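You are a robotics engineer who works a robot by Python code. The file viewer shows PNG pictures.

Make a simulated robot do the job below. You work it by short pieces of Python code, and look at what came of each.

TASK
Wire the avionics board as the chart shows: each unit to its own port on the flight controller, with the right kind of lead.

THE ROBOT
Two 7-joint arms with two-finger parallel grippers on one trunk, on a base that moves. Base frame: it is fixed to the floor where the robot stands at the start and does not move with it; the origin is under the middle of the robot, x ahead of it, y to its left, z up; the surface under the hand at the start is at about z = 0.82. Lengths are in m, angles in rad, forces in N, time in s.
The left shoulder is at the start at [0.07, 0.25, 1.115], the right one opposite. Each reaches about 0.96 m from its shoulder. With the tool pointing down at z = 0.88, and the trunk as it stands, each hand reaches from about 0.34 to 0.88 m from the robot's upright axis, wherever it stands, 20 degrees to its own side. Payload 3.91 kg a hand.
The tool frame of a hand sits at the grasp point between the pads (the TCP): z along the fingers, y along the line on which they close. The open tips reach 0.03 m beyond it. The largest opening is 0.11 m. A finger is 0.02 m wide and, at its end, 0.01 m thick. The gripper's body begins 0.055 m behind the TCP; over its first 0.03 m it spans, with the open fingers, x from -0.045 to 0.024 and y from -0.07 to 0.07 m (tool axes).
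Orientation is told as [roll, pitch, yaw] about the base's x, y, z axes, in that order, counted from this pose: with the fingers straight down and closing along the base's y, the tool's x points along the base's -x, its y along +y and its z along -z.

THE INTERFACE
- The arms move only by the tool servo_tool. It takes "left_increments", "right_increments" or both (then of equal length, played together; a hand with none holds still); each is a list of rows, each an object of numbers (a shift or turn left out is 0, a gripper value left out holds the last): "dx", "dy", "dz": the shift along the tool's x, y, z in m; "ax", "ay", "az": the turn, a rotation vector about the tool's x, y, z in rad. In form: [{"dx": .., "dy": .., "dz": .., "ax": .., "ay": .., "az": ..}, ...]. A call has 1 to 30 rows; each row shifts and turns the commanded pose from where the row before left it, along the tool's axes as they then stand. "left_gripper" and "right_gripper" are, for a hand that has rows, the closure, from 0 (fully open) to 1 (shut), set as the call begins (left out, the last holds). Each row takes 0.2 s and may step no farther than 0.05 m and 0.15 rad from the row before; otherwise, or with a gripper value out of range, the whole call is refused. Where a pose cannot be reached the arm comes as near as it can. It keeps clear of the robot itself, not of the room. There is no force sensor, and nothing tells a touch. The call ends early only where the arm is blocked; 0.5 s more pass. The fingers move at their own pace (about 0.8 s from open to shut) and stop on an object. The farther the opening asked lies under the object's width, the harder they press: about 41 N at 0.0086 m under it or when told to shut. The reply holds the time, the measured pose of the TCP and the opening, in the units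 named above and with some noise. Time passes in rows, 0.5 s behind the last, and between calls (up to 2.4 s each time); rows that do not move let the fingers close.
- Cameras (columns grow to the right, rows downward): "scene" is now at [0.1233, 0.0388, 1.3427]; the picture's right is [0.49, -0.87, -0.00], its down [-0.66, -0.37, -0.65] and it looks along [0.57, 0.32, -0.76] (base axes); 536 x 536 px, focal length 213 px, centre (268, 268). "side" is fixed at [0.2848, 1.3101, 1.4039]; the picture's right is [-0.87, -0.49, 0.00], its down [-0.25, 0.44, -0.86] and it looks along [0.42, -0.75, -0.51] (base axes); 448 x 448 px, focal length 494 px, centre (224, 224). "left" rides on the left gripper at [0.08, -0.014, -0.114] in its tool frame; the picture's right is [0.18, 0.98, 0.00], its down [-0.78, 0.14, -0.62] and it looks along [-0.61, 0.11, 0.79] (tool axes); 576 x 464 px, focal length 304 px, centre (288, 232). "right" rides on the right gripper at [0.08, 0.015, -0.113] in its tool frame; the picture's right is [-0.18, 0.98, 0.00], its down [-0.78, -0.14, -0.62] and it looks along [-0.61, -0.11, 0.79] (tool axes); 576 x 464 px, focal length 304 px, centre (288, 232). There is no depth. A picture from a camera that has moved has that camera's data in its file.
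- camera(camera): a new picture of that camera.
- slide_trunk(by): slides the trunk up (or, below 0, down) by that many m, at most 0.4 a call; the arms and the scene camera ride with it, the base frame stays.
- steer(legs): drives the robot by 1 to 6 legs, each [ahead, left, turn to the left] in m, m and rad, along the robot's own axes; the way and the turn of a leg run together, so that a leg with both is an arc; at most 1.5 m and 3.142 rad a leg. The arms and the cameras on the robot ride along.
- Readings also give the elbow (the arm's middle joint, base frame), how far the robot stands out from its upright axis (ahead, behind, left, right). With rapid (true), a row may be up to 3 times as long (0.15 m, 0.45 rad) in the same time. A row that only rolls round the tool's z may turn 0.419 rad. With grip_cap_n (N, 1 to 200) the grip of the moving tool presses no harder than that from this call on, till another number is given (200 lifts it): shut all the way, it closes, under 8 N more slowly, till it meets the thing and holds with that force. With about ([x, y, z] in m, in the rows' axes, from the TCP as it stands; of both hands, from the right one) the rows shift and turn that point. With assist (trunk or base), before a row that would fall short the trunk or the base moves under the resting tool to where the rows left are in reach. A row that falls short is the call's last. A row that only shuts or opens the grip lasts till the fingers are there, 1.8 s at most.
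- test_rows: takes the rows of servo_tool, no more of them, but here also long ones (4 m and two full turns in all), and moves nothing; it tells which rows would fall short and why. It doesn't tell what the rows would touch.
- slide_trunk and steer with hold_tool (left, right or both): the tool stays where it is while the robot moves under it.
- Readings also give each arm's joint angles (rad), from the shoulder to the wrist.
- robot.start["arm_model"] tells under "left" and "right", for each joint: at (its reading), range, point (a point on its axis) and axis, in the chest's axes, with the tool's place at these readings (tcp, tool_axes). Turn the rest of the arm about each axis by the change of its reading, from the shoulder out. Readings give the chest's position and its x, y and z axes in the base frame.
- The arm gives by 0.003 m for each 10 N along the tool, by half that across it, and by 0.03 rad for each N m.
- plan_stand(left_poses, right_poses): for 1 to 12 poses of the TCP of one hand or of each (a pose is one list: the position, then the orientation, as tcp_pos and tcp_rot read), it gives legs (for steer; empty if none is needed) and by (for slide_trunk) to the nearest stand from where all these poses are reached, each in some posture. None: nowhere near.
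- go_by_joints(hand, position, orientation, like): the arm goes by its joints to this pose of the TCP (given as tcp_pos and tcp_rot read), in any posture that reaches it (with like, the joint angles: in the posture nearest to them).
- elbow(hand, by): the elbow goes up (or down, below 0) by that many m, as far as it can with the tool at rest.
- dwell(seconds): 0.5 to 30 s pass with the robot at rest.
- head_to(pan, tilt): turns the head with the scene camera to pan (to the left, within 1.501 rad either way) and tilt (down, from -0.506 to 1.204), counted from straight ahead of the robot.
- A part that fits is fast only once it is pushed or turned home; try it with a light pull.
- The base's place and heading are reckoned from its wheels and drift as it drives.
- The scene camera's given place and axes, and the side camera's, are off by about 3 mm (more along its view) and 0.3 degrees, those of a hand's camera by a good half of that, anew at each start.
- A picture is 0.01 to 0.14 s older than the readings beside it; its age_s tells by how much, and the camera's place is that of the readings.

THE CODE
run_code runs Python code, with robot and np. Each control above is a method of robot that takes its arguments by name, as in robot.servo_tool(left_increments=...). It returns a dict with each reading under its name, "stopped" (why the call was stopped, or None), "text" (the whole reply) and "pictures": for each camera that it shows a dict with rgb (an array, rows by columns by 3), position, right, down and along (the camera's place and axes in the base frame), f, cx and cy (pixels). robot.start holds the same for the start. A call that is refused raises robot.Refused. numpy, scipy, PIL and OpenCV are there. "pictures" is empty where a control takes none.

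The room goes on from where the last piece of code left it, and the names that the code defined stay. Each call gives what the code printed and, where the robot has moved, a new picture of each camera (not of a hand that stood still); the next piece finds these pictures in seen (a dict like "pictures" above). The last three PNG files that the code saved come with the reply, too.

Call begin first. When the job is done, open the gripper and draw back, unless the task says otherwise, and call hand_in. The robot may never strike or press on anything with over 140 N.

Request:
begin()

```text
The code runs in /workdir/runs/start0.
clock: 0.0
left_tcp_pos: [0.5116, 0.2757, 1.1746]
left_tcp_rot: [-0.001, 0.001, -0.001]
left_width: 0.1103
left_joint angles: [1.883, 0.894, -1.293, 1.822, 1.918, -2.011, 1.035]
left_elbow: [0.3213, 0.5489, 1.1978]
right_tcp_pos: [0.4956, -0.0674, 1.0729]
right_tcp_rot: [0.001, 0.0, 0.001]
right_width: 0.1098
right_joint angles: [1.791, 0.503, -1.426, 1.892, -1.307, 1.744, -1.714]
right_elbow: [0.4209, -0.4226, 1.1984]
trunk travel left (down, up): [-0.55, 0.39]
robot x, y, heading: [0.0024, -0.001, -0.005]
stands out: [0.567, 0.29, 0.631, 0.495]
chest position: [0.004, 0.0003, 1.1143]
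chest axes: [[1.0, 0.0, -0.0039], [0.0, 1.0, -0.0007], [0.0039, 0.0007, 1.0]]
head pan, tilt: [0.508, 0.855]
at 0 s; pictures: scene, right, left, side
```

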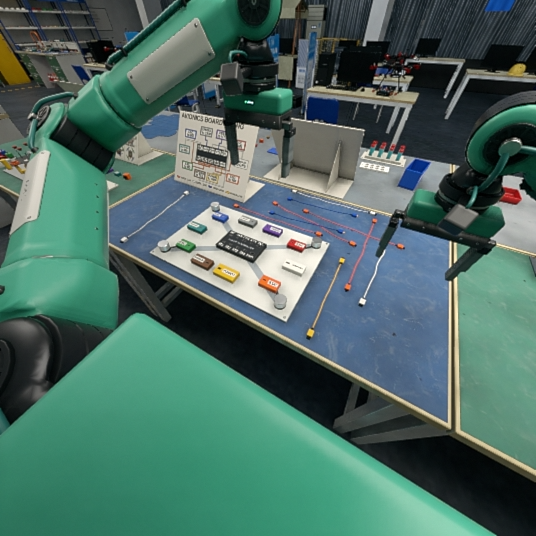

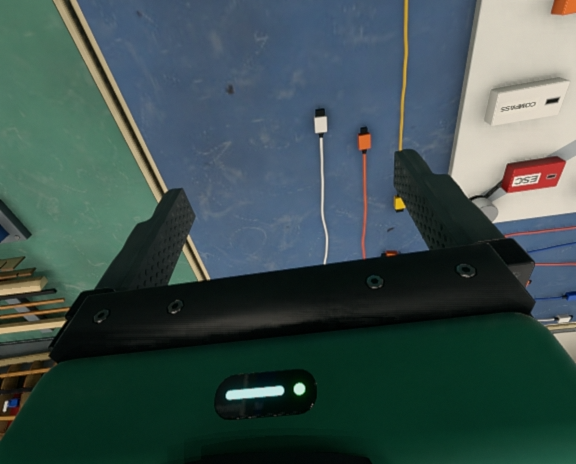

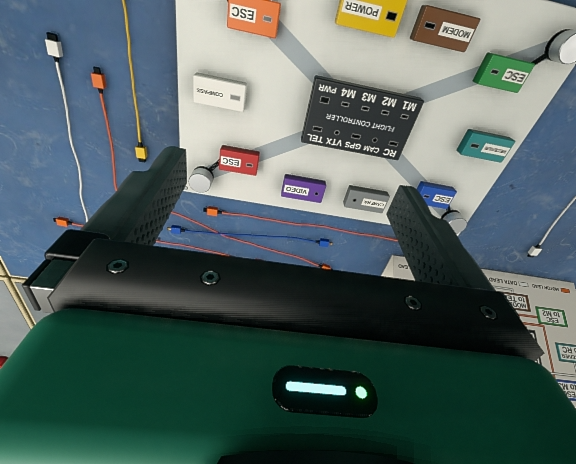

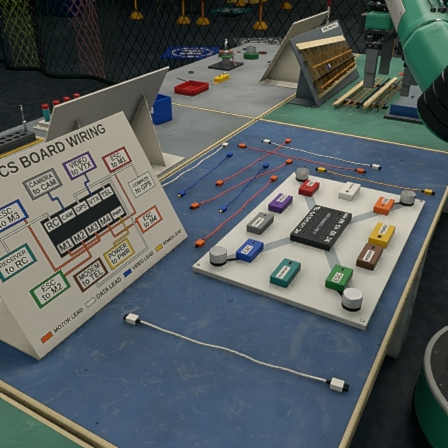

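```python
import cv2, json
from PIL import Image
S=robot.start
print({k:(v if k not in('pictures','text') else None) for k,v in S.items()})
for k,p in S['pictures'].items():
    print(k,{a:(b if a!='rgb' else b.shape) for a,b in p.items()})
def crop(p,box,s,name):
    im=Image.fromarray(p['rgb'] if isinstance(p,dict) else p).crop(box)
    im=im.resize((int(im.width*s),int(im.height*s)),Image.BICUBIC); im.save(name)
P=S['pictures']
crop(P['side'],(0,100,220,370),4.5,'a.png')
crop(P['scene'],(100,100,430,350),4,'b.png')
crop(P['side'],(160,120,448,340),4,'c.png')
```

```text
{'stopped': None, 'text': None, 'clock': 0.0, 'left_tcp_pos': [0.5116, 0.2757, 1.1746], 'left_tcp_rot': [-0.001, 0.001, -0.001], 'left_width': 0.1103, 'left_joint angles': [1.883, 0.894, -1.293, 1.822, 1.918, -2.011, 1.035], 'left_elbow': [0.3213, 0.5489, 1.1978], 'right_tcp_pos': [0.4956, -0.0674, 1.0729], 'right_tcp_rot': [0.001, 0.0, 0.001], 'right_width': 0.1098, 'right_joint angles': [1.791, 0.503, -1.426, 1.892, -1.307, 1.744, -1.714], 'right_elbow': [0.4209, -0.4226, 1.1984], 'trunk travel left (down, up)': [-0.55, 0.39], 'robot x, y, heading': [0.0024, -0.001, -0.005], 'stands out': [0.567, 0.29, 0.631, 0.495], 'chest position': [0.004, 0.0003, 1.1143], 'chest axes': [[1.0, 0.0, -0.0039], [0.0, 1.0, -0.0007], [0.0039, 0.0007, 1.0]], 'head pan, tilt': [0.508, 0.855], 'pictures': None, 'arm_model': {'left': {'at': [1.88321, 0.89431, -1.29311, 1.82265, 1.91759, -2.01097, 1.03533], 'range': [[-1.15192, 2.96706], [-0.40143, 2.56563], [-2.56563, 2.56563], [0.03491, 2.51327], [-2.86234, 2.86234], [-2.00713, 2.00713], [-3.00197, 3.00197]], 'point': [[0.0657, 0.1736, 0.0007], [0.0657, 0.2492, 0.0008], [0.1371, 0.3427, 0.0242], [0.3162, 0.549, 0.0888], [0.3853, 0.469, 0.1458], [0.5009, 0.2733, 0.2538],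 [0.5012, 0.2733, 0.1988]], 'axis': [[0.0, -1.0, -0.0007], [-0.311, -0.0007, 0.9504], [-0.5951, -0.7796, -0.1953], [0.5022, -0.171, -0.8476], [-0.4594, 0.7777, -0.4291], [-0.8597, -0.5108, -0.0054], [-0.0064, 0.0001, 1.0]], 'slides': [False, False, False, False, False, False, False], 'tcp': [0.5021, 0.2733, 0.0638], 'tool_axes': [[-1.0, -0.0006, -0.0064], [-0.0006, 1.0, -0.0001], [0.0064, -0.0001, -1.0]]}, 'right': {'at': [1.79158, 0.50248, -1.42541, 1.89281, -1.3069, 1.74358, -1.71374], 'range': [[-1.15192, 2.96706], [-0.40143, 2.56563], [-2.56563, 2.56563], [0.03491, 2.51327], [-2.86234, 2.86234], [-2.00713, 2.00713], [-3.00197, 3.00197]], 'point': [[0.0657, -0.1752, 0.0005], [0.0657, -0.2508, 0.0004], [0.1682, -0.3086, 0.0238], [0.4161, -0.4262, 0.0833], [0.4516, -0.3144, 0.1091], [0.4867, -0.0691, 0.1528], [0.4871, -0.0691, 0.0978]], 'axis': [[0.0, -1.0, -0.0007], [0.2227, 0.0007, -0.9749], [0.8544, -0.4818, 0.1949], [-0.2884, -0.1276, 0.949], [0.1397, 0.9749, 0.1736], [-0.9897, 0.1431, -0.0067], [0.0069, 0.0006, -1.0]], 'slides': [False, False, False, False, False, False, False], 'tcp': [0.488, -0.069, -0.0372], 'tool_axes': [[-1.0, 0.0005, -0.0069], [0.0005, 1.0, 0.0006], [0.0069, 0.0006, -1.0]]}}}
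scene {'position': array([0.1233, 0.0388, 1.3427]), 'right': array([ 0.4858, -0.8741, -0.0013]), 'down': array([-0.6617, -0.3669, -0.6538]), 'along': array([ 0.571 ,  0.3185, -0.7566]), 'f': 213.3, 'cx': 268.0, 'cy': 268.0, 'age_s': 0.115, 'rgb': (536, 536, 3)}
right {'position': array([ 0.4162, -0.0516,  1.1877]), 'right': array([ 0.1781,  0.984 , -0.0011]), 'down': array([ 0.7768, -0.14  ,  0.614 ]), 'along': array([ 0.6041, -0.1103, -0.7893]), 'f': 304.1, 'cx': 288.0, 'cy': 232.0, 'age_s': 0.106, 'rgb': (464, 576, 3)}
left {'position': array([0.4313, 0.2606, 1.2881]), 'right': array([-1.797e-01,  9.837e-01, -2.000e-04]), 'down': array([0.776 , 0.1419, 0.6146]), 'along': array([ 0.6046,  0.1103, -0.7888]), 'f': 304.1, 'cx': 288.0, 'cy': 232.0, 'age_s': 0.125, 'rgb': (464, 576, 3)}
side {'position': array([0.2848, 1.3101, 1.4039]), 'right': array([-0.8734, -0.4869,  0.    ]), 'down': array([-0.246 ,  0.4412, -0.863 ]), 'along': array([ 0.4202, -0.7538, -0.5052]), 'f': 493.9, 'cx': 224.0, 'cy': 224.0, 'age_s': 0.124, 'rgb': (448, 448, 3)}
at 0 s; pictures: a.png, b.png, c.png
```

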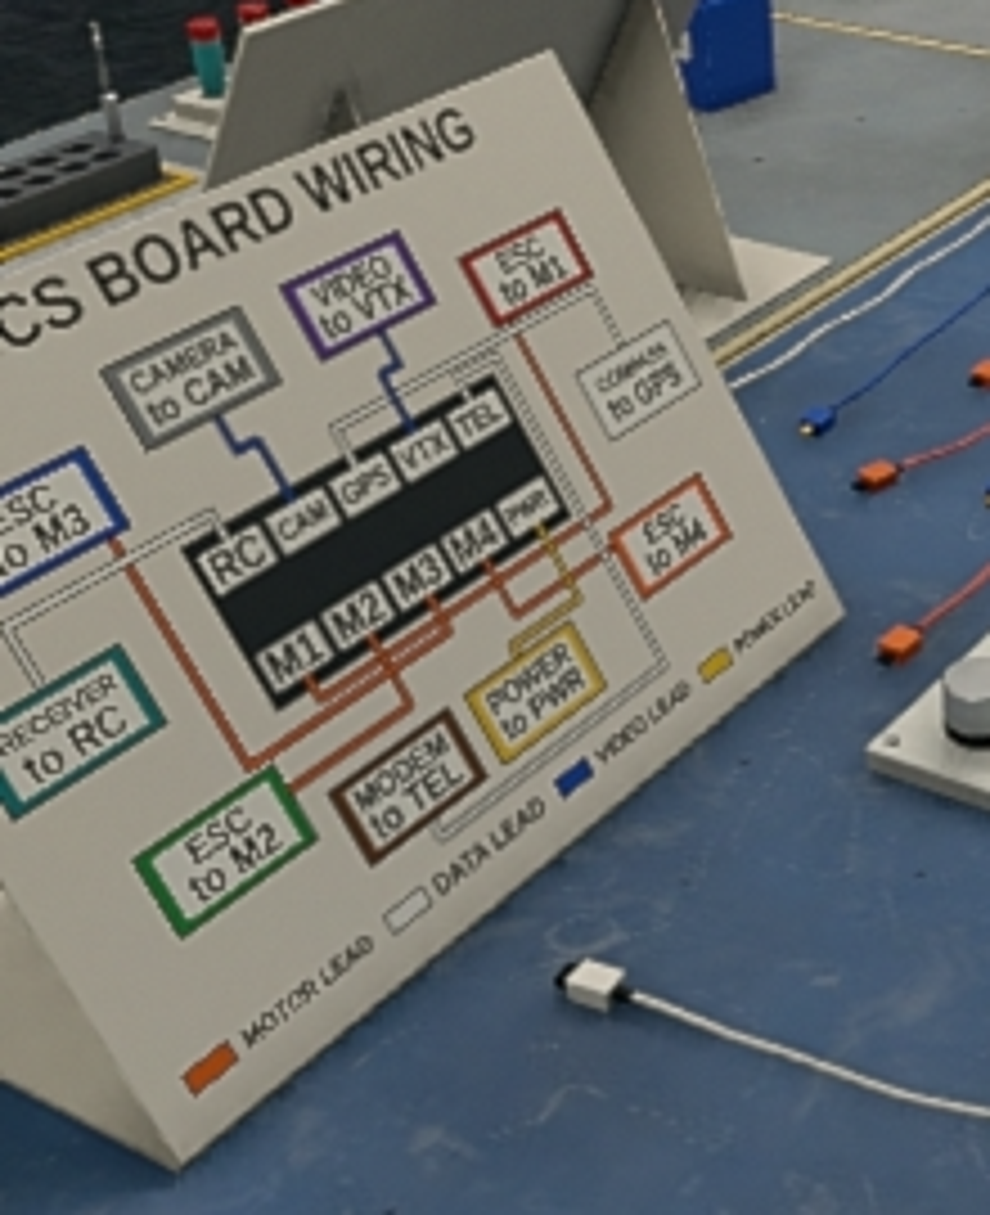

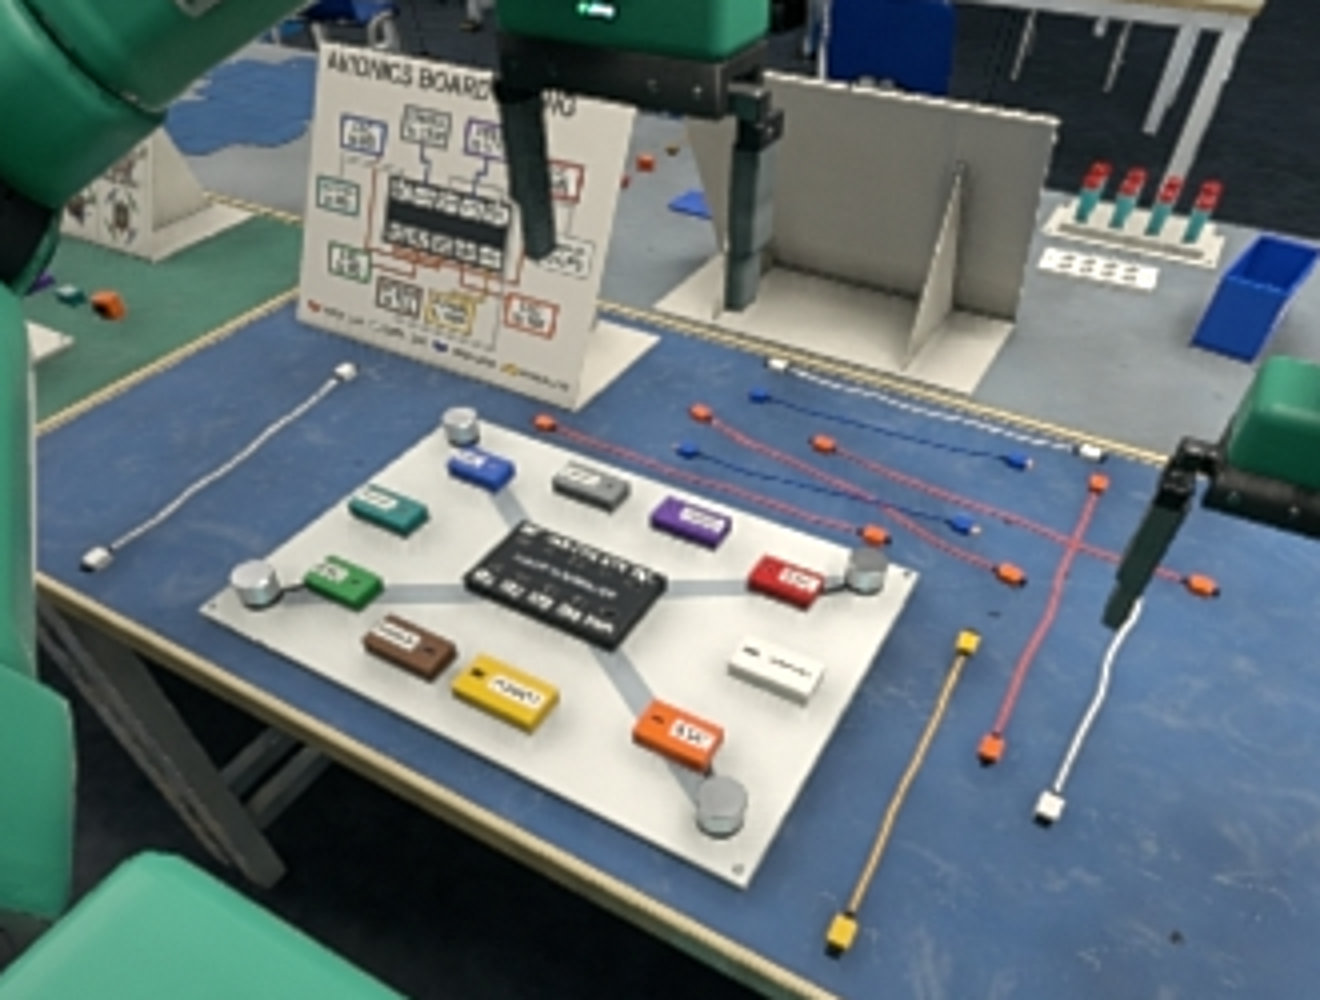

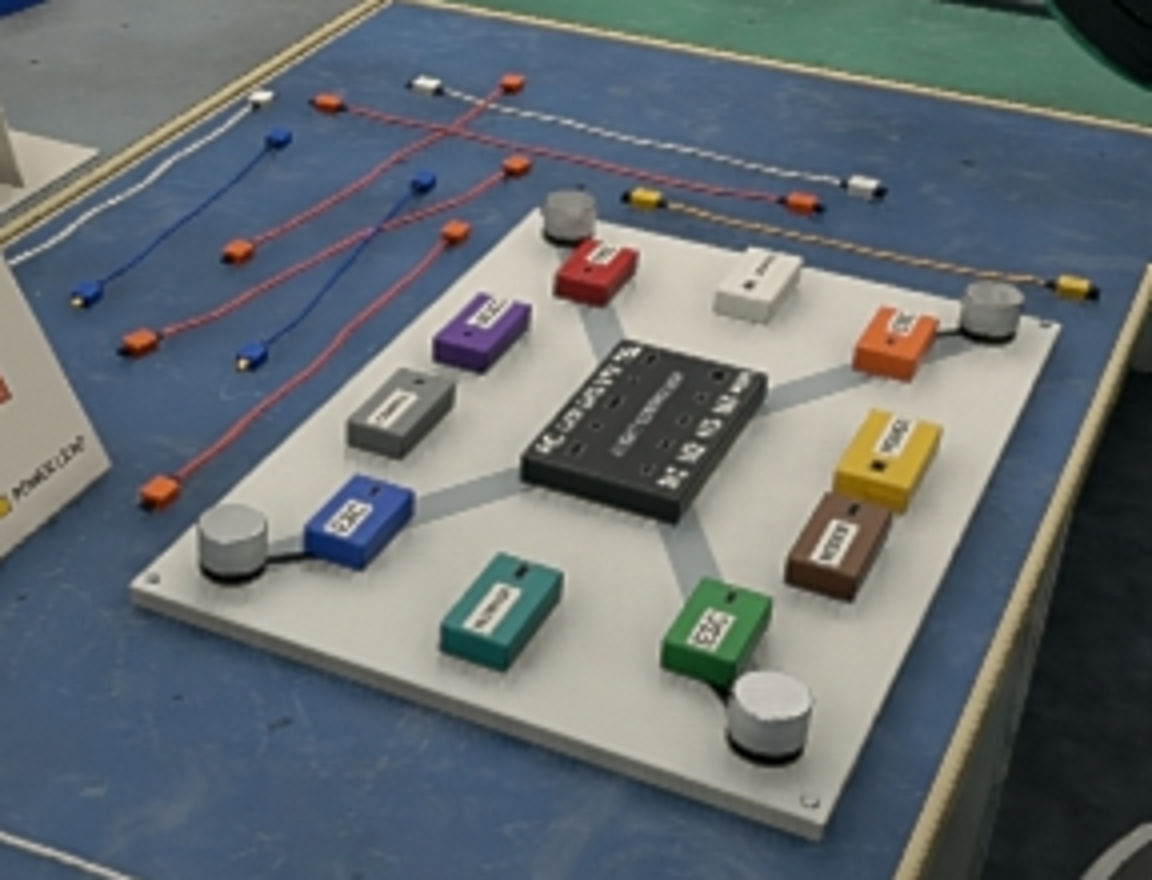

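```python
lib = r'''
import numpy as np, cv2, pickle, time
from PIL import Image, ImageDraw
from scipy.spatial.transform import Rotation as Rot
R0=np.diag([-1.,1,-1])
A=np.array
def unit(v):
    v=np.array(v,float); return v/np.linalg.norm(v)
def rpy2R(r): return Rot.from_euler('xyz',r).as_matrix()@R0
def R2rpy(R): return Rot.from_matrix(R@R0).as_euler('xyz')
def rv(v): return Rot.from_rotvec(v).as_matrix()
def Rx(d): return rv([np.radians(d),0,0])
def Ry(d): return rv([0,np.radians(d),0])
def Rz(d): return rv([0,0,np.radians(d)])
def logR(R): return Rot.from_matrix(R).as_rotvec()
def camR(p): return np.stack([p['right'],p['down'],p['along']],1)
def ray(p,u,v): return unit(camR(p)@A([(u-p['cx'])/p['f'],(v-p['cy'])/p['f'],1]))
def onz(p,u,v,z):
    d=ray(p,u,v); return p['position']+d*(z-p['position'][2])/d[2]
def proj(p,X):
    q=(np.array(X,float)-p['position'])@camR(p)
    return np.stack([p['cx']+p['f']*q[...,0]/q[...,2],p['cy']+p['f']*q[...,1]/q[...,2]],-1)
def tri(obs):
    M=np.zeros((3,3)); b=np.zeros(3)
    for p,u,v in obs:
        d=ray(p,u,v); Q=np.eye(3)-np.outer(d,d); M+=Q; b+=Q@p['position']
    X=np.linalg.solve(M,b)
    return X,[np.round(proj(p,X)-[u,v],2) for p,u,v in obs]
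def ortho(p,x0,x1,y0,y1,z,s,grid=None,name=None):
    # picture up = +x, picture left = +y ; s px per m
    xs=x1-(np.arange(int((x1-x0)*s))+.5)/s; ys=y1-(np.arange(int((y1-y0)*s))+.5)/s
    X=np.stack(list(np.meshgrid(xs,ys,indexing='ij'))+[np.full((len(xs),len(ys)),z)],-1)
    uv=proj(p,X).astype(np.float32)-PIXOFF
    im=cv2.remap(p['rgb'],uv[...,0],uv[...,1],cv2.INTER_CUBIC)
    if grid:
        for x in np.arange(np.ceil(x0/grid),x1/grid)*grid:
            r=int((x1-x)*s); cv2.line(im,(0,r),(14,r),(255,255,0),1); cv2.putText(im,'%.3f'%x,(16,r+4),0,0.4,(255,255,0),1)
            for y in np.arange(np.ceil(y0/grid),y1/grid)*grid:
                cv2.drawMarker(im,(int((y1-y)*s),r),(255,0,255),cv2.MARKER_CROSS,5,1)
        for y in np.arange(np.ceil(y0/grid),y1/grid)*grid:
            c=int((y1-y)*s); cv2.line(im,(c,0),(c,14),(255,255,0),1); cv2.putText(im,'%.3f'%y,(c-18,26),0,0.4,(255,255,0),1)
    if name: Image.fromarray(im).save(name)
    return im
PIXOFF=0.5
def crop(p,box,s,name=None,gamma=1,ticks=True):
    rgb=p['rgb'] if isinstance(p,dict) else p
    im=Image.fromarray(rgb).crop(box)
    im=np.array(im.resize((int(im.width*s),int(im.height*s)),Image.BICUBIC))
    if gamma!=1: im=(255*(im/255.)**gamma).astype(np.uint8)
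    if ticks:
        st=10 if s>=4 else (20 if s>=2 else 50)
        for u in range(-(-box[0]//st)*st,box[2],st):
            c=int((u-box[0])*s); cv2.line(im,(c,0),(c,8),(255,255,0),1); cv2.putText(im,str(u),(c-11,20),0,0.38,(255,255,0),1)
        for v in range(-(-box[1]//st)*st,box[3],st):
            r=int((v-box[1])*s); cv2.line(im,(0,r),(8,r),(255,255,0),1); cv2.putText(im,str(v),(10,r+4),0,0.38,(255,255,0),1)
    if name: Image.fromarray(im).save(name)
    return im
def save(im,name): Image.fromarray(im).save(name)
'''
open('lib1.py','w').write(lib); exec(lib)
np.set_printoptions(precision=4,suppress=True,linewidth=160)
rs=[robot.dwell(seconds=0.5) for i in range(6)]
for r in rs: print(r['left_tcp_pos'],r['left_tcp_rot'],r['left_width'],r['right_tcp_pos'],r['right_tcp_rot'],r['robot x, y, heading'],r['chest position'])
c=robot.camera(camera='left'); print(c['text']); print(c.keys())
ortho(P['scene'],0.3,1.0,-0.2,0.95,0.82,1100,0.1,'a.png')
ortho(P['side'],0.3,1.0,-0.2,0.95,0.82,1100,0.1,'b.png')
```

```text
[0.5117, 0.276, 1.1746] [-0.001, 0.001, -0.001] 0.1103 [0.4959, -0.0671, 1.0732] [-0.001, 0.0, 0.001] [0.0024, -0.001, -0.005] [0.004, 0.0003, 1.1143]
[0.5118, 0.276, 1.1745] [-0.001, 0.001, -0.001] 0.1103 [0.4959, -0.0671, 1.0732] [-0.001, 0.0, 0.001] [0.0024, -0.001, -0.005] [0.004, 0.0003, 1.1143]
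[0.5118, 0.276, 1.1746] [-0.001, 0.001, -0.001] 0.1103 [0.4959, -0.0671, 1.0731] [-0.001, 0.0, 0.001] [0.0024, -0.001, -0.005] [0.004, 0.0003, 1.1143]
[0.5118, 0.276, 1.1746] [-0.001, 0.001, -0.001] 0.1103 [0.4959, -0.0671, 1.0731] [-0.001, 0.0, 0.001] [0.0024, -0.001, -0.005] [0.004, 0.0003, 1.1143]
[0.5118, 0.276, 1.1746] [-0.001, 0.001, -0.001] 0.1103 [0.4959, -0.0671, 1.0731] [-0.001, 0.0, 0.001] [0.0024, -0.001, -0.005] [0.004, 0.0003, 1.1143]
[0.5118, 0.276, 1.1746] [-0.001, 0.001, -0.001] 0.1103 [0.4959, -0.0671, 1.0731] [-0.001, 0.0, 0.001] [0.0024, -0.001, -0.005] [0.004, 0.0003, 1.1143]
taken
dict_keys(['stopped', 'text', 'taken', 'pictures'])
at 3 s; pictures: scene, side, a.png, b.png
```

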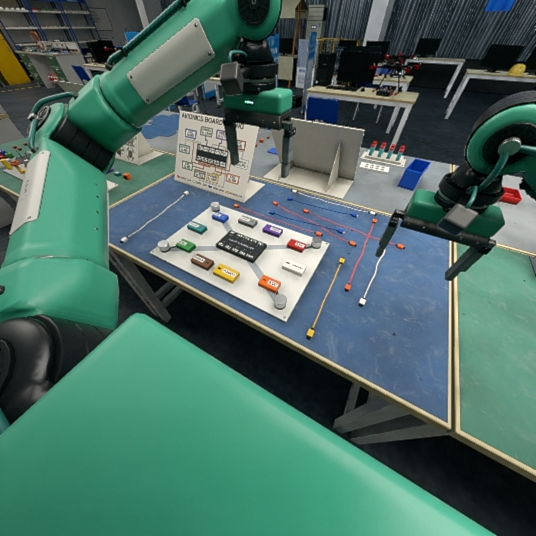

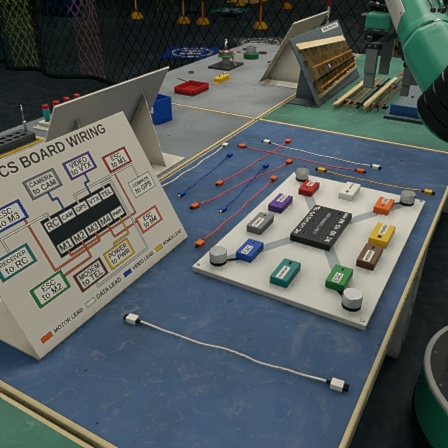

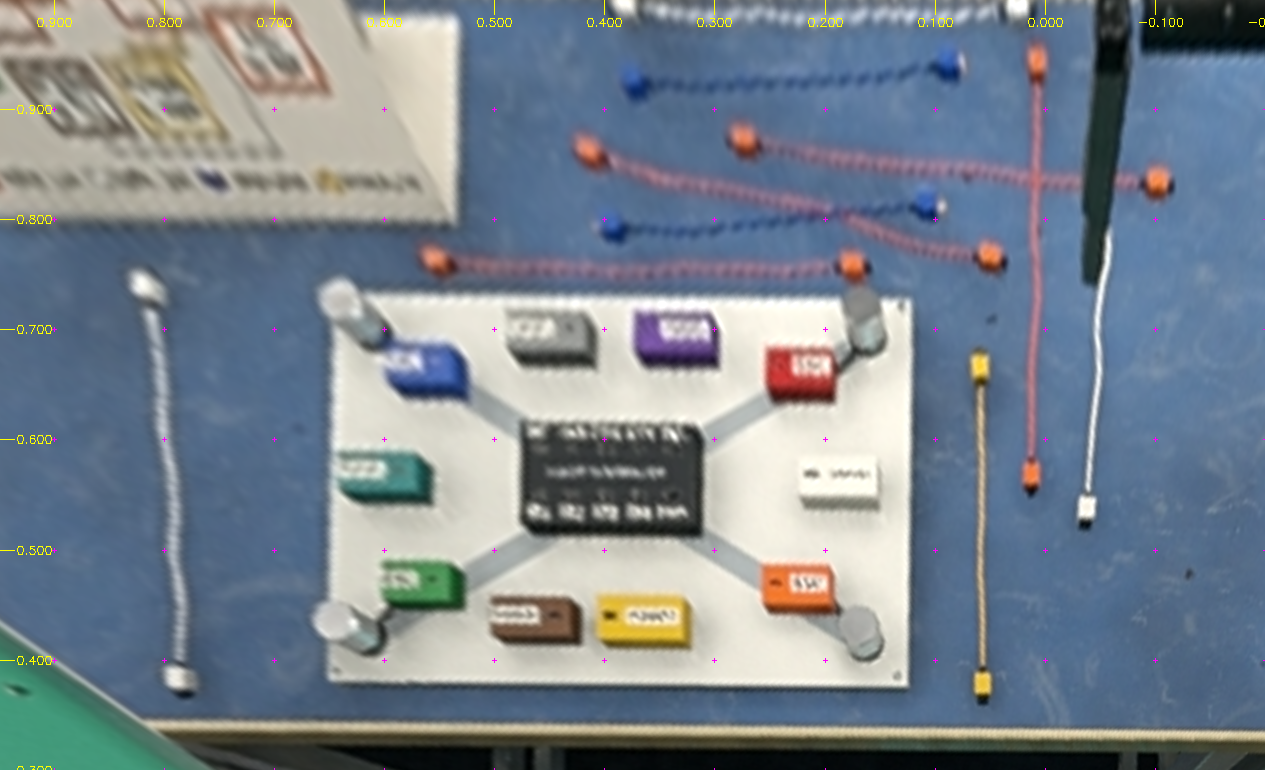

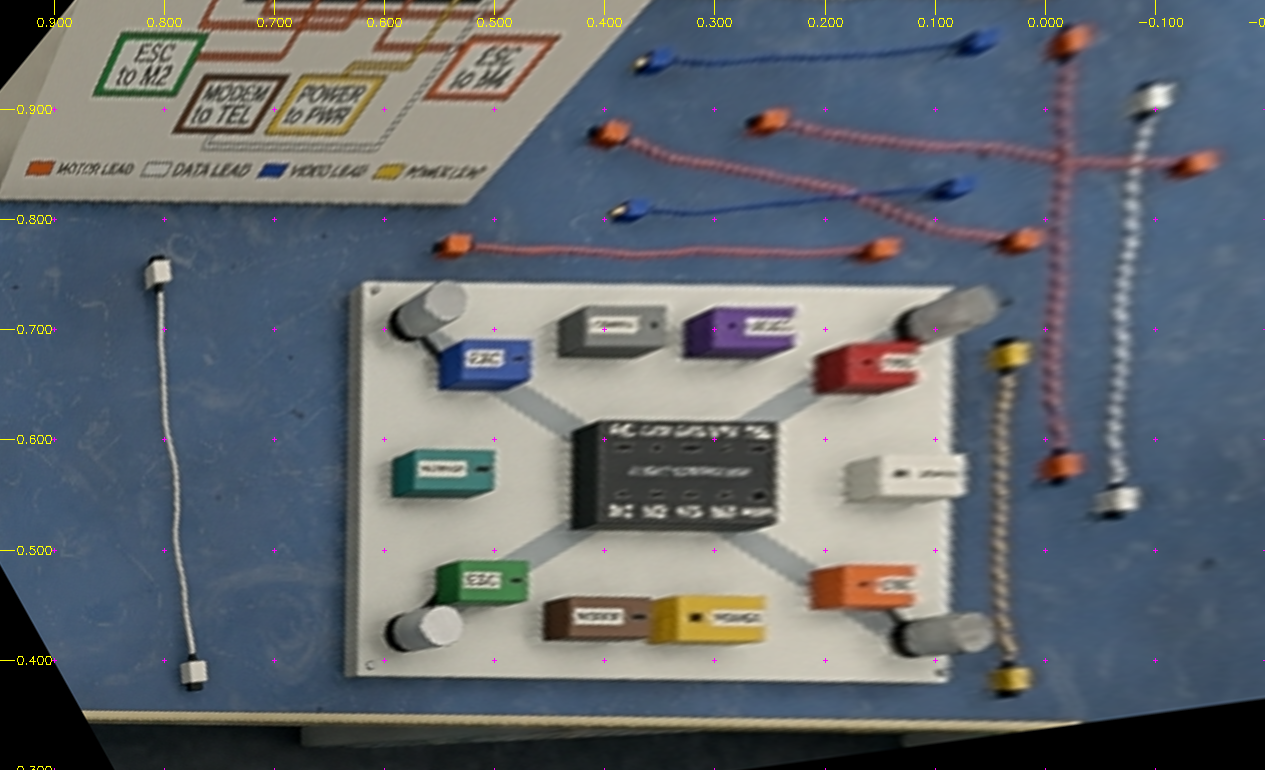

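```python
lib = r'''
AM=robot.start['arm_model']
ST={'r':None}
def upd(r):
    ST['r']=r; return r
def pose(h):
    r=ST['r']; return A(r[h+'_tcp_pos']),rpy2R(r[h+'_tcp_rot'])
def joints(h): return A(ST['r'][h+'_joint angles'])
def width(h): return ST['r'][h+'_width']
def chest():
    r=ST['r']; return A(r['chest position']),A(r['chest axes']).T
def fk(h,q,full=False):
    m=AM[h]; R=np.eye(3); t=np.zeros(3); pts=[]; axs=[]
    for i in range(7):
        a=unit(m['axis'][i]); p=A(m['point'][i])
        pts.append(R@p+t); axs.append(R@a)
        Ri=rv(a*(q[i]-m['at'][i])); t=t+R@(p-Ri@p); R=R@Ri
    P_=R@A(m['tcp'])+t; Rt=R@A(m['tool_axes']).T
    return (P_,Rt,A(pts),A(axs)) if full else (P_,Rt)
CMD={}
def sync(h): CMD[h]=pose(h)
def rows_between(p0,Ra,p1,Rb,step,rstep,nmin=1,ease=False):
    w=logR(Ra.T@Rb); n=int(max(nmin,np.ceil(np.linalg.norm(p1-p0)/step-1e-9),np.ceil(np.linalg.norm(w)/rstep-1e-9)))
    return [(p0+(p1-p0)*k/n,Ra@rv(w*k/n)) for k in range(1,n+1)]
def to_rows(start,path):
    p,R=start; rows=[]
    for p1,R1 in path:
        d=R.T@(p1-p); w=logR(R.T@R1)
        rows.append(dict(dx=float(d[0]),dy=float(d[1]),dz=float(d[2]),ax=float(w[0]),ay=float(w[1]),az=float(w[2]))); p,R=p1,R1
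    return rows
class Stop(Exception): pass
def play(paths,grip={},strict=True,**kw):
    n=max(len(v) for v in paths.values())
    paths={h:list(v)+[v[-1]]*(n-len(v)) for h,v in paths.items()}
    for i in range(0,n,30):
        args=dict(kw)
        for h,v in paths.items():
            args[h+'_increments']=to_rows(CMD[h],v[i:i+30])
            if h in grip: args[h+'_gripper']=float(grip[h])
        r=upd(robot.servo_tool(**args))
        for h,v in paths.items(): CMD[h]=v[i:i+30][-1]
        if r['stopped']:
            print('STOPPED',r['stopped'])
            for h in paths: sync(h)
            if strict: raise Stop(r['stopped'])
            break
    return r
def err(h):
    p,R=pose(h); return np.round((p-CMD[h][0])*1000,2),np.round(logR(R@CMD[h][1].T)*1000,1)
def mkpath(start,wps,step=0.03,rstep=0.1):
    path=[]; p,R=start
    for p1,R1 in wps:
        p1=p if p1 is None else A(p1,float); R1=R if R1 is None else R1
        path+=rows_between(p,R,p1,R1,step,rstep); p,R=p1,R1
    return path
def go(h,p=None,R=None,step=0.03,rstep=0.1,g=None,**kw):
    return play({h:mkpath(CMD[h],[(p,R)],step,rstep)},{} if g is None else {h:g},**kw)
def gow(h,wps,step=0.03,rstep=0.1,g=None,**kw):
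    return play({h:mkpath(CMD[h],wps,step,rstep)},{} if g is None else {h:g},**kw)
def rel(h,d,**kw): return go(h,CMD[h][0]+A(d,float),None,**kw)
def test(h,wps):
    return robot.test_rows(**{h+'_increments':to_rows(CMD[h],[(A(p,float),R) for p,R in wps])})['text']
def shot(c):
    p=dict(robot.camera(camera=c)['pictures'][c])
    if c in('left','right'): p['tcp']=pose(c); p['hand']=c; p['w']=width(c)
    return p
def wait(s=0.5): return upd(robot.dwell(seconds=s))
'''
open('lib2.py','w').write(lib); exec(lib)
wait(); sync('left'); sync('right')
for h in ('left','right'):
    c,Rc=chest(); p,R=fk(h,joints(h)); print(c+Rc@p,pose(h)[0])
print(test('left',[([0.56,0.385,1.0],R0),([0.58,0.385,0.92],R0)]))
r=go('left',[0.56,0.385,1.0],R0); print(r['text'],err('left'), r['pictures'].keys())
```

```text
[0.5064 0.274  1.176 ] [0.5118 0.276  1.1746]
[ 0.4923 -0.0685  1.0754] [ 0.4959 -0.0671  1.0731]
every row is in reach
clock: 6.1
left_tcp_pos: [0.5571, 0.3829, 1.0005]
left_tcp_rot: [-0.001, 0.001, -0.001]
left_width: 0.1103
left_joint angles: [1.761, 1.122, -1.613, 1.81, 1.682, -1.674, 0.693]
left_elbow: [0.2589, 0.6032, 1.1522]
right_tcp_pos: [0.4962, -0.067, 1.0743]
right_tcp_rot: [-0.001, 0.0, 0.001]
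right_width: 0.1098
right_joint angles: [1.789, 0.501, -1.428, 1.892, -1.309, 1.744, -1.714]
right_elbow: [0.4209, -0.4226, 1.1984]
left joints allow a turn about the tool's z of: [3.665, -2.269]
trunk travel left (down, up): [-0.55, 0.39]
robot x, y, heading: [0.0024, -0.001, -0.005]
stands out: [0.613, 0.29, 0.677, 0.494]
chest position: [0.0035, 0.0017, 1.1159]
chest axes: [[1.0, 0.0, -0.0038], [0.0, 1.0, -0.0011], [0.0038, 0.0011, 1.0]]
head pan, tilt: [0.508, 0.855] (array([-2.9, -2.1,  0.5]), array([-1.,  1., -1.])) dict_keys([])
at 6 s; pictures: scene, left, side
```

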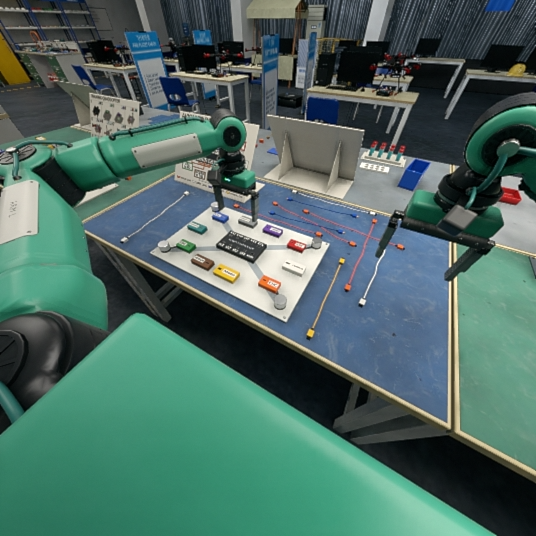

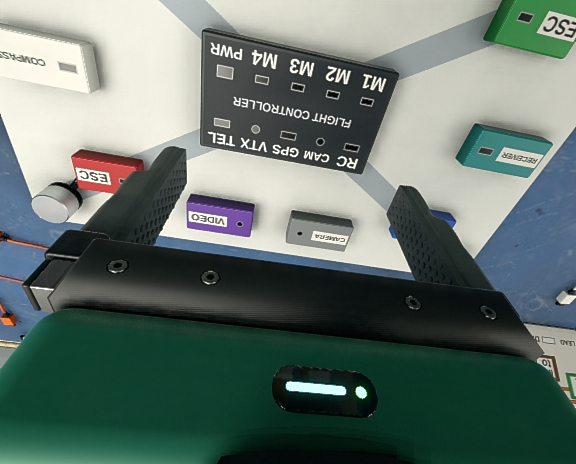

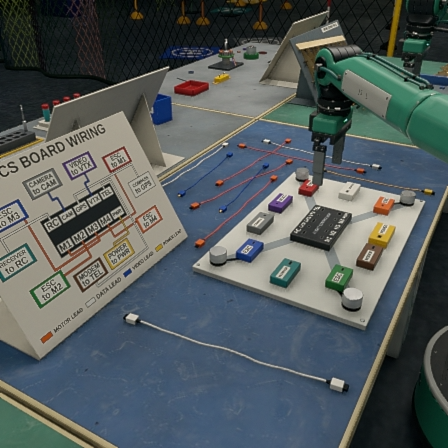

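```python
lib=r'''
def fine(h,p=None,R=None,n=2,tol=0.00025):
    p=CMD[h][0] if p is None else A(p,float); R=CMD[h][1] if R is None else R
    for i in range(n):
        pm,Rm=pose(h)
        if np.linalg.norm(pm-p)<tol and np.linalg.norm(logR(Rm.T@R))<0.003: break
        sync(h); go(h,p,R)
    return err(h)
def goto(h,p,R=None,**kw):
    sync(h); go(h,p,R,**kw); return fine(h)
'''
open('lib3.py','w').write(lib); exec(lib)
SV=[]
def survey(h,p,R):
    sync(h); go(h,p,R); e=err(h); wait(0.5); s=shot(h); s['q']=joints(h); SV.append(s)
    c,Rc=chest(); pf,Rf=fk(h,joints(h))
    print(len(SV)-1,pose(h)[0],e,'fk-meas',np.round((c+Rc@pf-pose(h)[0])*1000,1),joints(h))
    return s
survey('left',[0.56,0.385,1.0],R0)
s=survey('left',[0.585,0.395,0.915],R0)
crop(s,(0,0,576,300),2.5,'a.png')
ortho(s,0.50,0.62,0.29,0.47,0.852,7000,0.01,'b.png')
```

```text
0 [0.5598 0.3849 0.9993] (array([ 0. ,  0.1, -0.7]), array([-3.,  3., -1.])) fk-meas [-3.4 -0.3  3.1] [ 1.759  1.119 -1.613  1.799  1.681 -1.674  0.686]
1 [0.5878 0.3968 0.9168] (array([3.3, 1.8, 1.5]), array([ 2., -2.,  1.])) fk-meas [-4.6 -1.1  1.1] [ 1.635  1.094 -1.677  1.724  1.587 -1.513  0.63 ]
at 9 s; pictures: scene, left, side, a.png, b.png
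```

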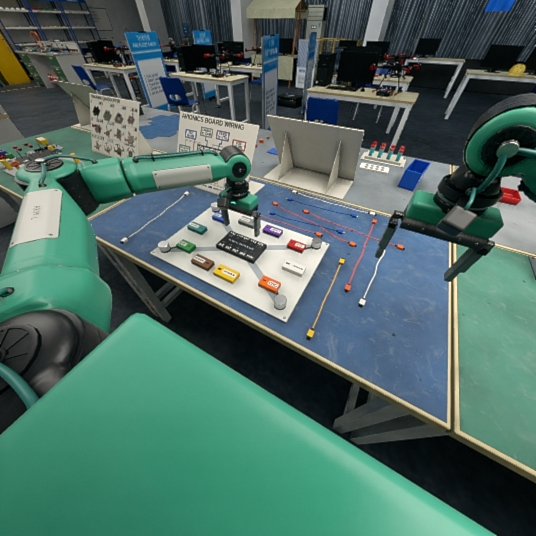

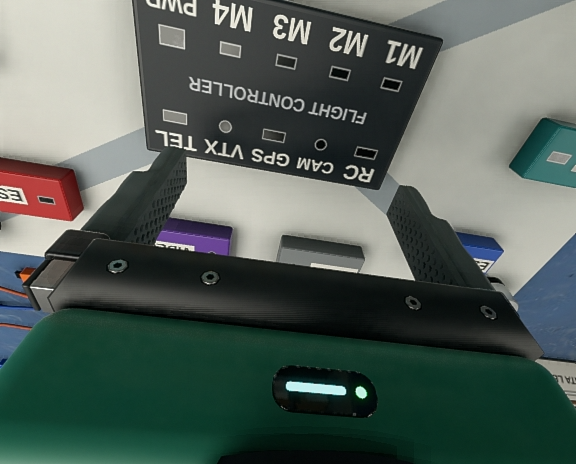

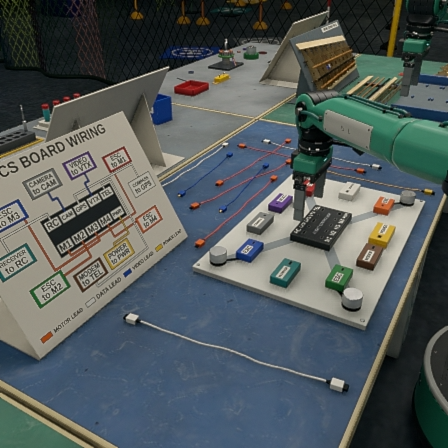

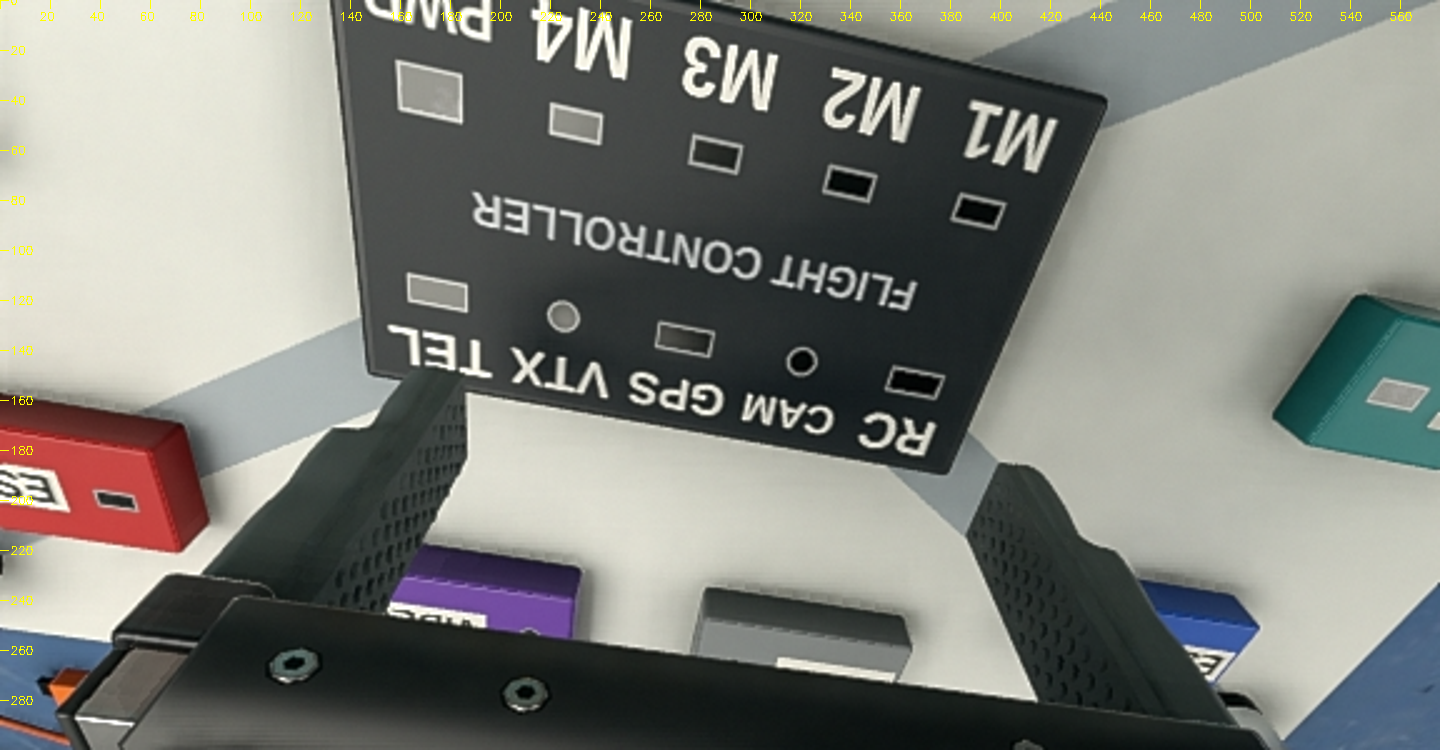

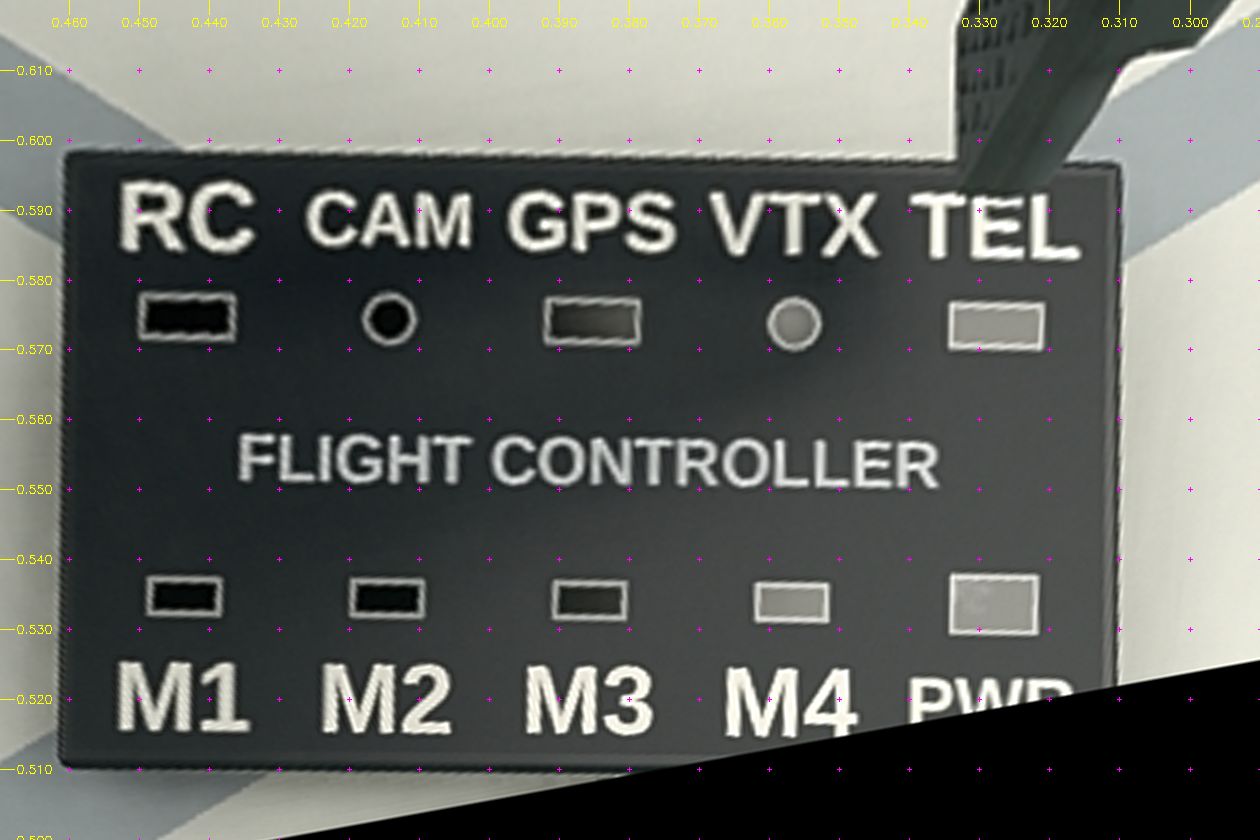

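```python
FC0=A([0.554,0.385,0.852])
def look_pose(h,target,R,dist,uv=(288,110)):
    # tool position so that target appears at pixel uv at given distance
    s=HC[h]; d=unit(s[1]@A([(uv[0]-288)/304.1,(uv[1]-232)/304.1,1]))
    return A(target)-R@(s[0]+d*dist)
HC={}
for h in ('left','right'):
    s=shot(h); p,R=s['tcp']; HC[h]=(R.T@(s['position']-p),R.T@camR(s)); print(HC[h])
views=[(R0,0.2),(Ry(20)@R0,0.2),(Ry(-20)@R0,0.2),(Rz(-40)@R0,0.2),(Rz(40)@R0,0.2),(Rx(20)@R0,0.22),(Rx(-20)@R0,0.22),(Rz(-80)@R0,0.22),(R0,0.3)]
for R,d in views:
    p=look_pose('left',FC0,R,d,(288,120))
    if p[2]<0.935: 
        d2=d
        while p[2]<0.935: d2+=0.005; p=look_pose('left',FC0,R,d2,(288,120))
    t=test('left',[(p,R)])
    if 'every row' not in t: print(t); continue
    survey('left',p,R)
ims=[ortho(s,0.50,0.61,0.30,0.47,0.852,2400) for s in SV]
while len(ims)%3: ims.append(ims[0]*0)
save(np.vstack([np.hstack(ims[i:i+3]) for i in range(0,len(ims),3)]),'a.png')
```

```text
(array([ 0.0811, -0.015 , -0.1143]), array([[ 0.1762, -0.7761, -0.6055],
       [ 0.9843,  0.1388,  0.1086],
       [-0.0002, -0.6151,  0.7883]]))
(array([ 0.0796,  0.0153, -0.1123]), array([[-0.1799, -0.7778, -0.6023],
       [ 0.9837, -0.1412, -0.1114],
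       [ 0.0015, -0.6125,  0.7904]]))
2 [0.5717 0.3883 0.9386] (array([-0.89, -0.3 ,  0.95]), array([-0.,  2.,  2.])) fk-meas [-3.8 -1.4  0.7] [ 1.662  1.112 -1.655  1.78   1.609 -1.559  0.667]
3 [0.6002 0.3876 0.9349] (array([-0.77, -0.66, -0.67]), array([-1.9,  4.9, -0.3])) fk-meas [-3.  -0.9  3.6] [ 1.679  0.908 -1.723  1.435  1.822 -1.813  0.538]
4 [0.541  0.3891 0.9388] (array([-0.17, -0.  ,  0.03]), array([-0.9, -6.9,  0.7])) fk-meas [-5.  -0.3  2.9] [ 1.676  1.311 -1.674  2.084  1.337 -1.306  0.81 ]
5 [0.5696 0.3765 0.9378] (array([-0.54,  0.3 , -0.35]), array([ 2.1,  8.7, -3.9])) fk-meas [-1.9 -1.   2.6] [ 1.667  1.094 -1.674  1.792  1.607 -1.548 -0.003]
6 [0.5663 0.3984 0.9375] (array([ 1.02, -0.97, -0.35]), array([0.2, 2.8, 4.9])) fk-meas [-3.9  1.3  2.8] [ 1.662  1.138 -1.67   1.787  1.602 -1.546  1.349]
7 [0.5693 0.3549 0.9431] (array([ 0.1 , -0.68,  0.69]), array([-2.1, -8. , -5. ])) fk-meas [-2.6 -0.4  2.6] [ 1.728  0.951 -1.754  1.852  1.414 -1.754  0.874]
8 [0.5679 0.4204 0.9401] (array([-0.9 , -0.26, -0.05]), array([ 2.1,  3. , -0. ])) fk-meas [-3.  -0.2  3.5] [ 1.576  1.236 -1.56   1.669  1.887 -1.442  0.415]
9 [0.5598 0.3716 0.9468] (array([0.07, 0.62, 0.02]), array([-2.5,  2.6,  1.3])) fk-meas [-1.2 -0.4  1.3] [ 1.686  1.108 -1.641  1.826  1.63  -1.587 -0.679]
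10 [0.5459 0.3842 1.0244] (array([0.8 , 0.35, 1.03]), array([ 2.,  5., -3.])) fk-meas [-4.4 -0.8  2.5] [ 1.848  1.131 -1.63   1.826  1.733 -1.73   0.7  ]
at 33 s; pictures: scene, left, side, a.png
```

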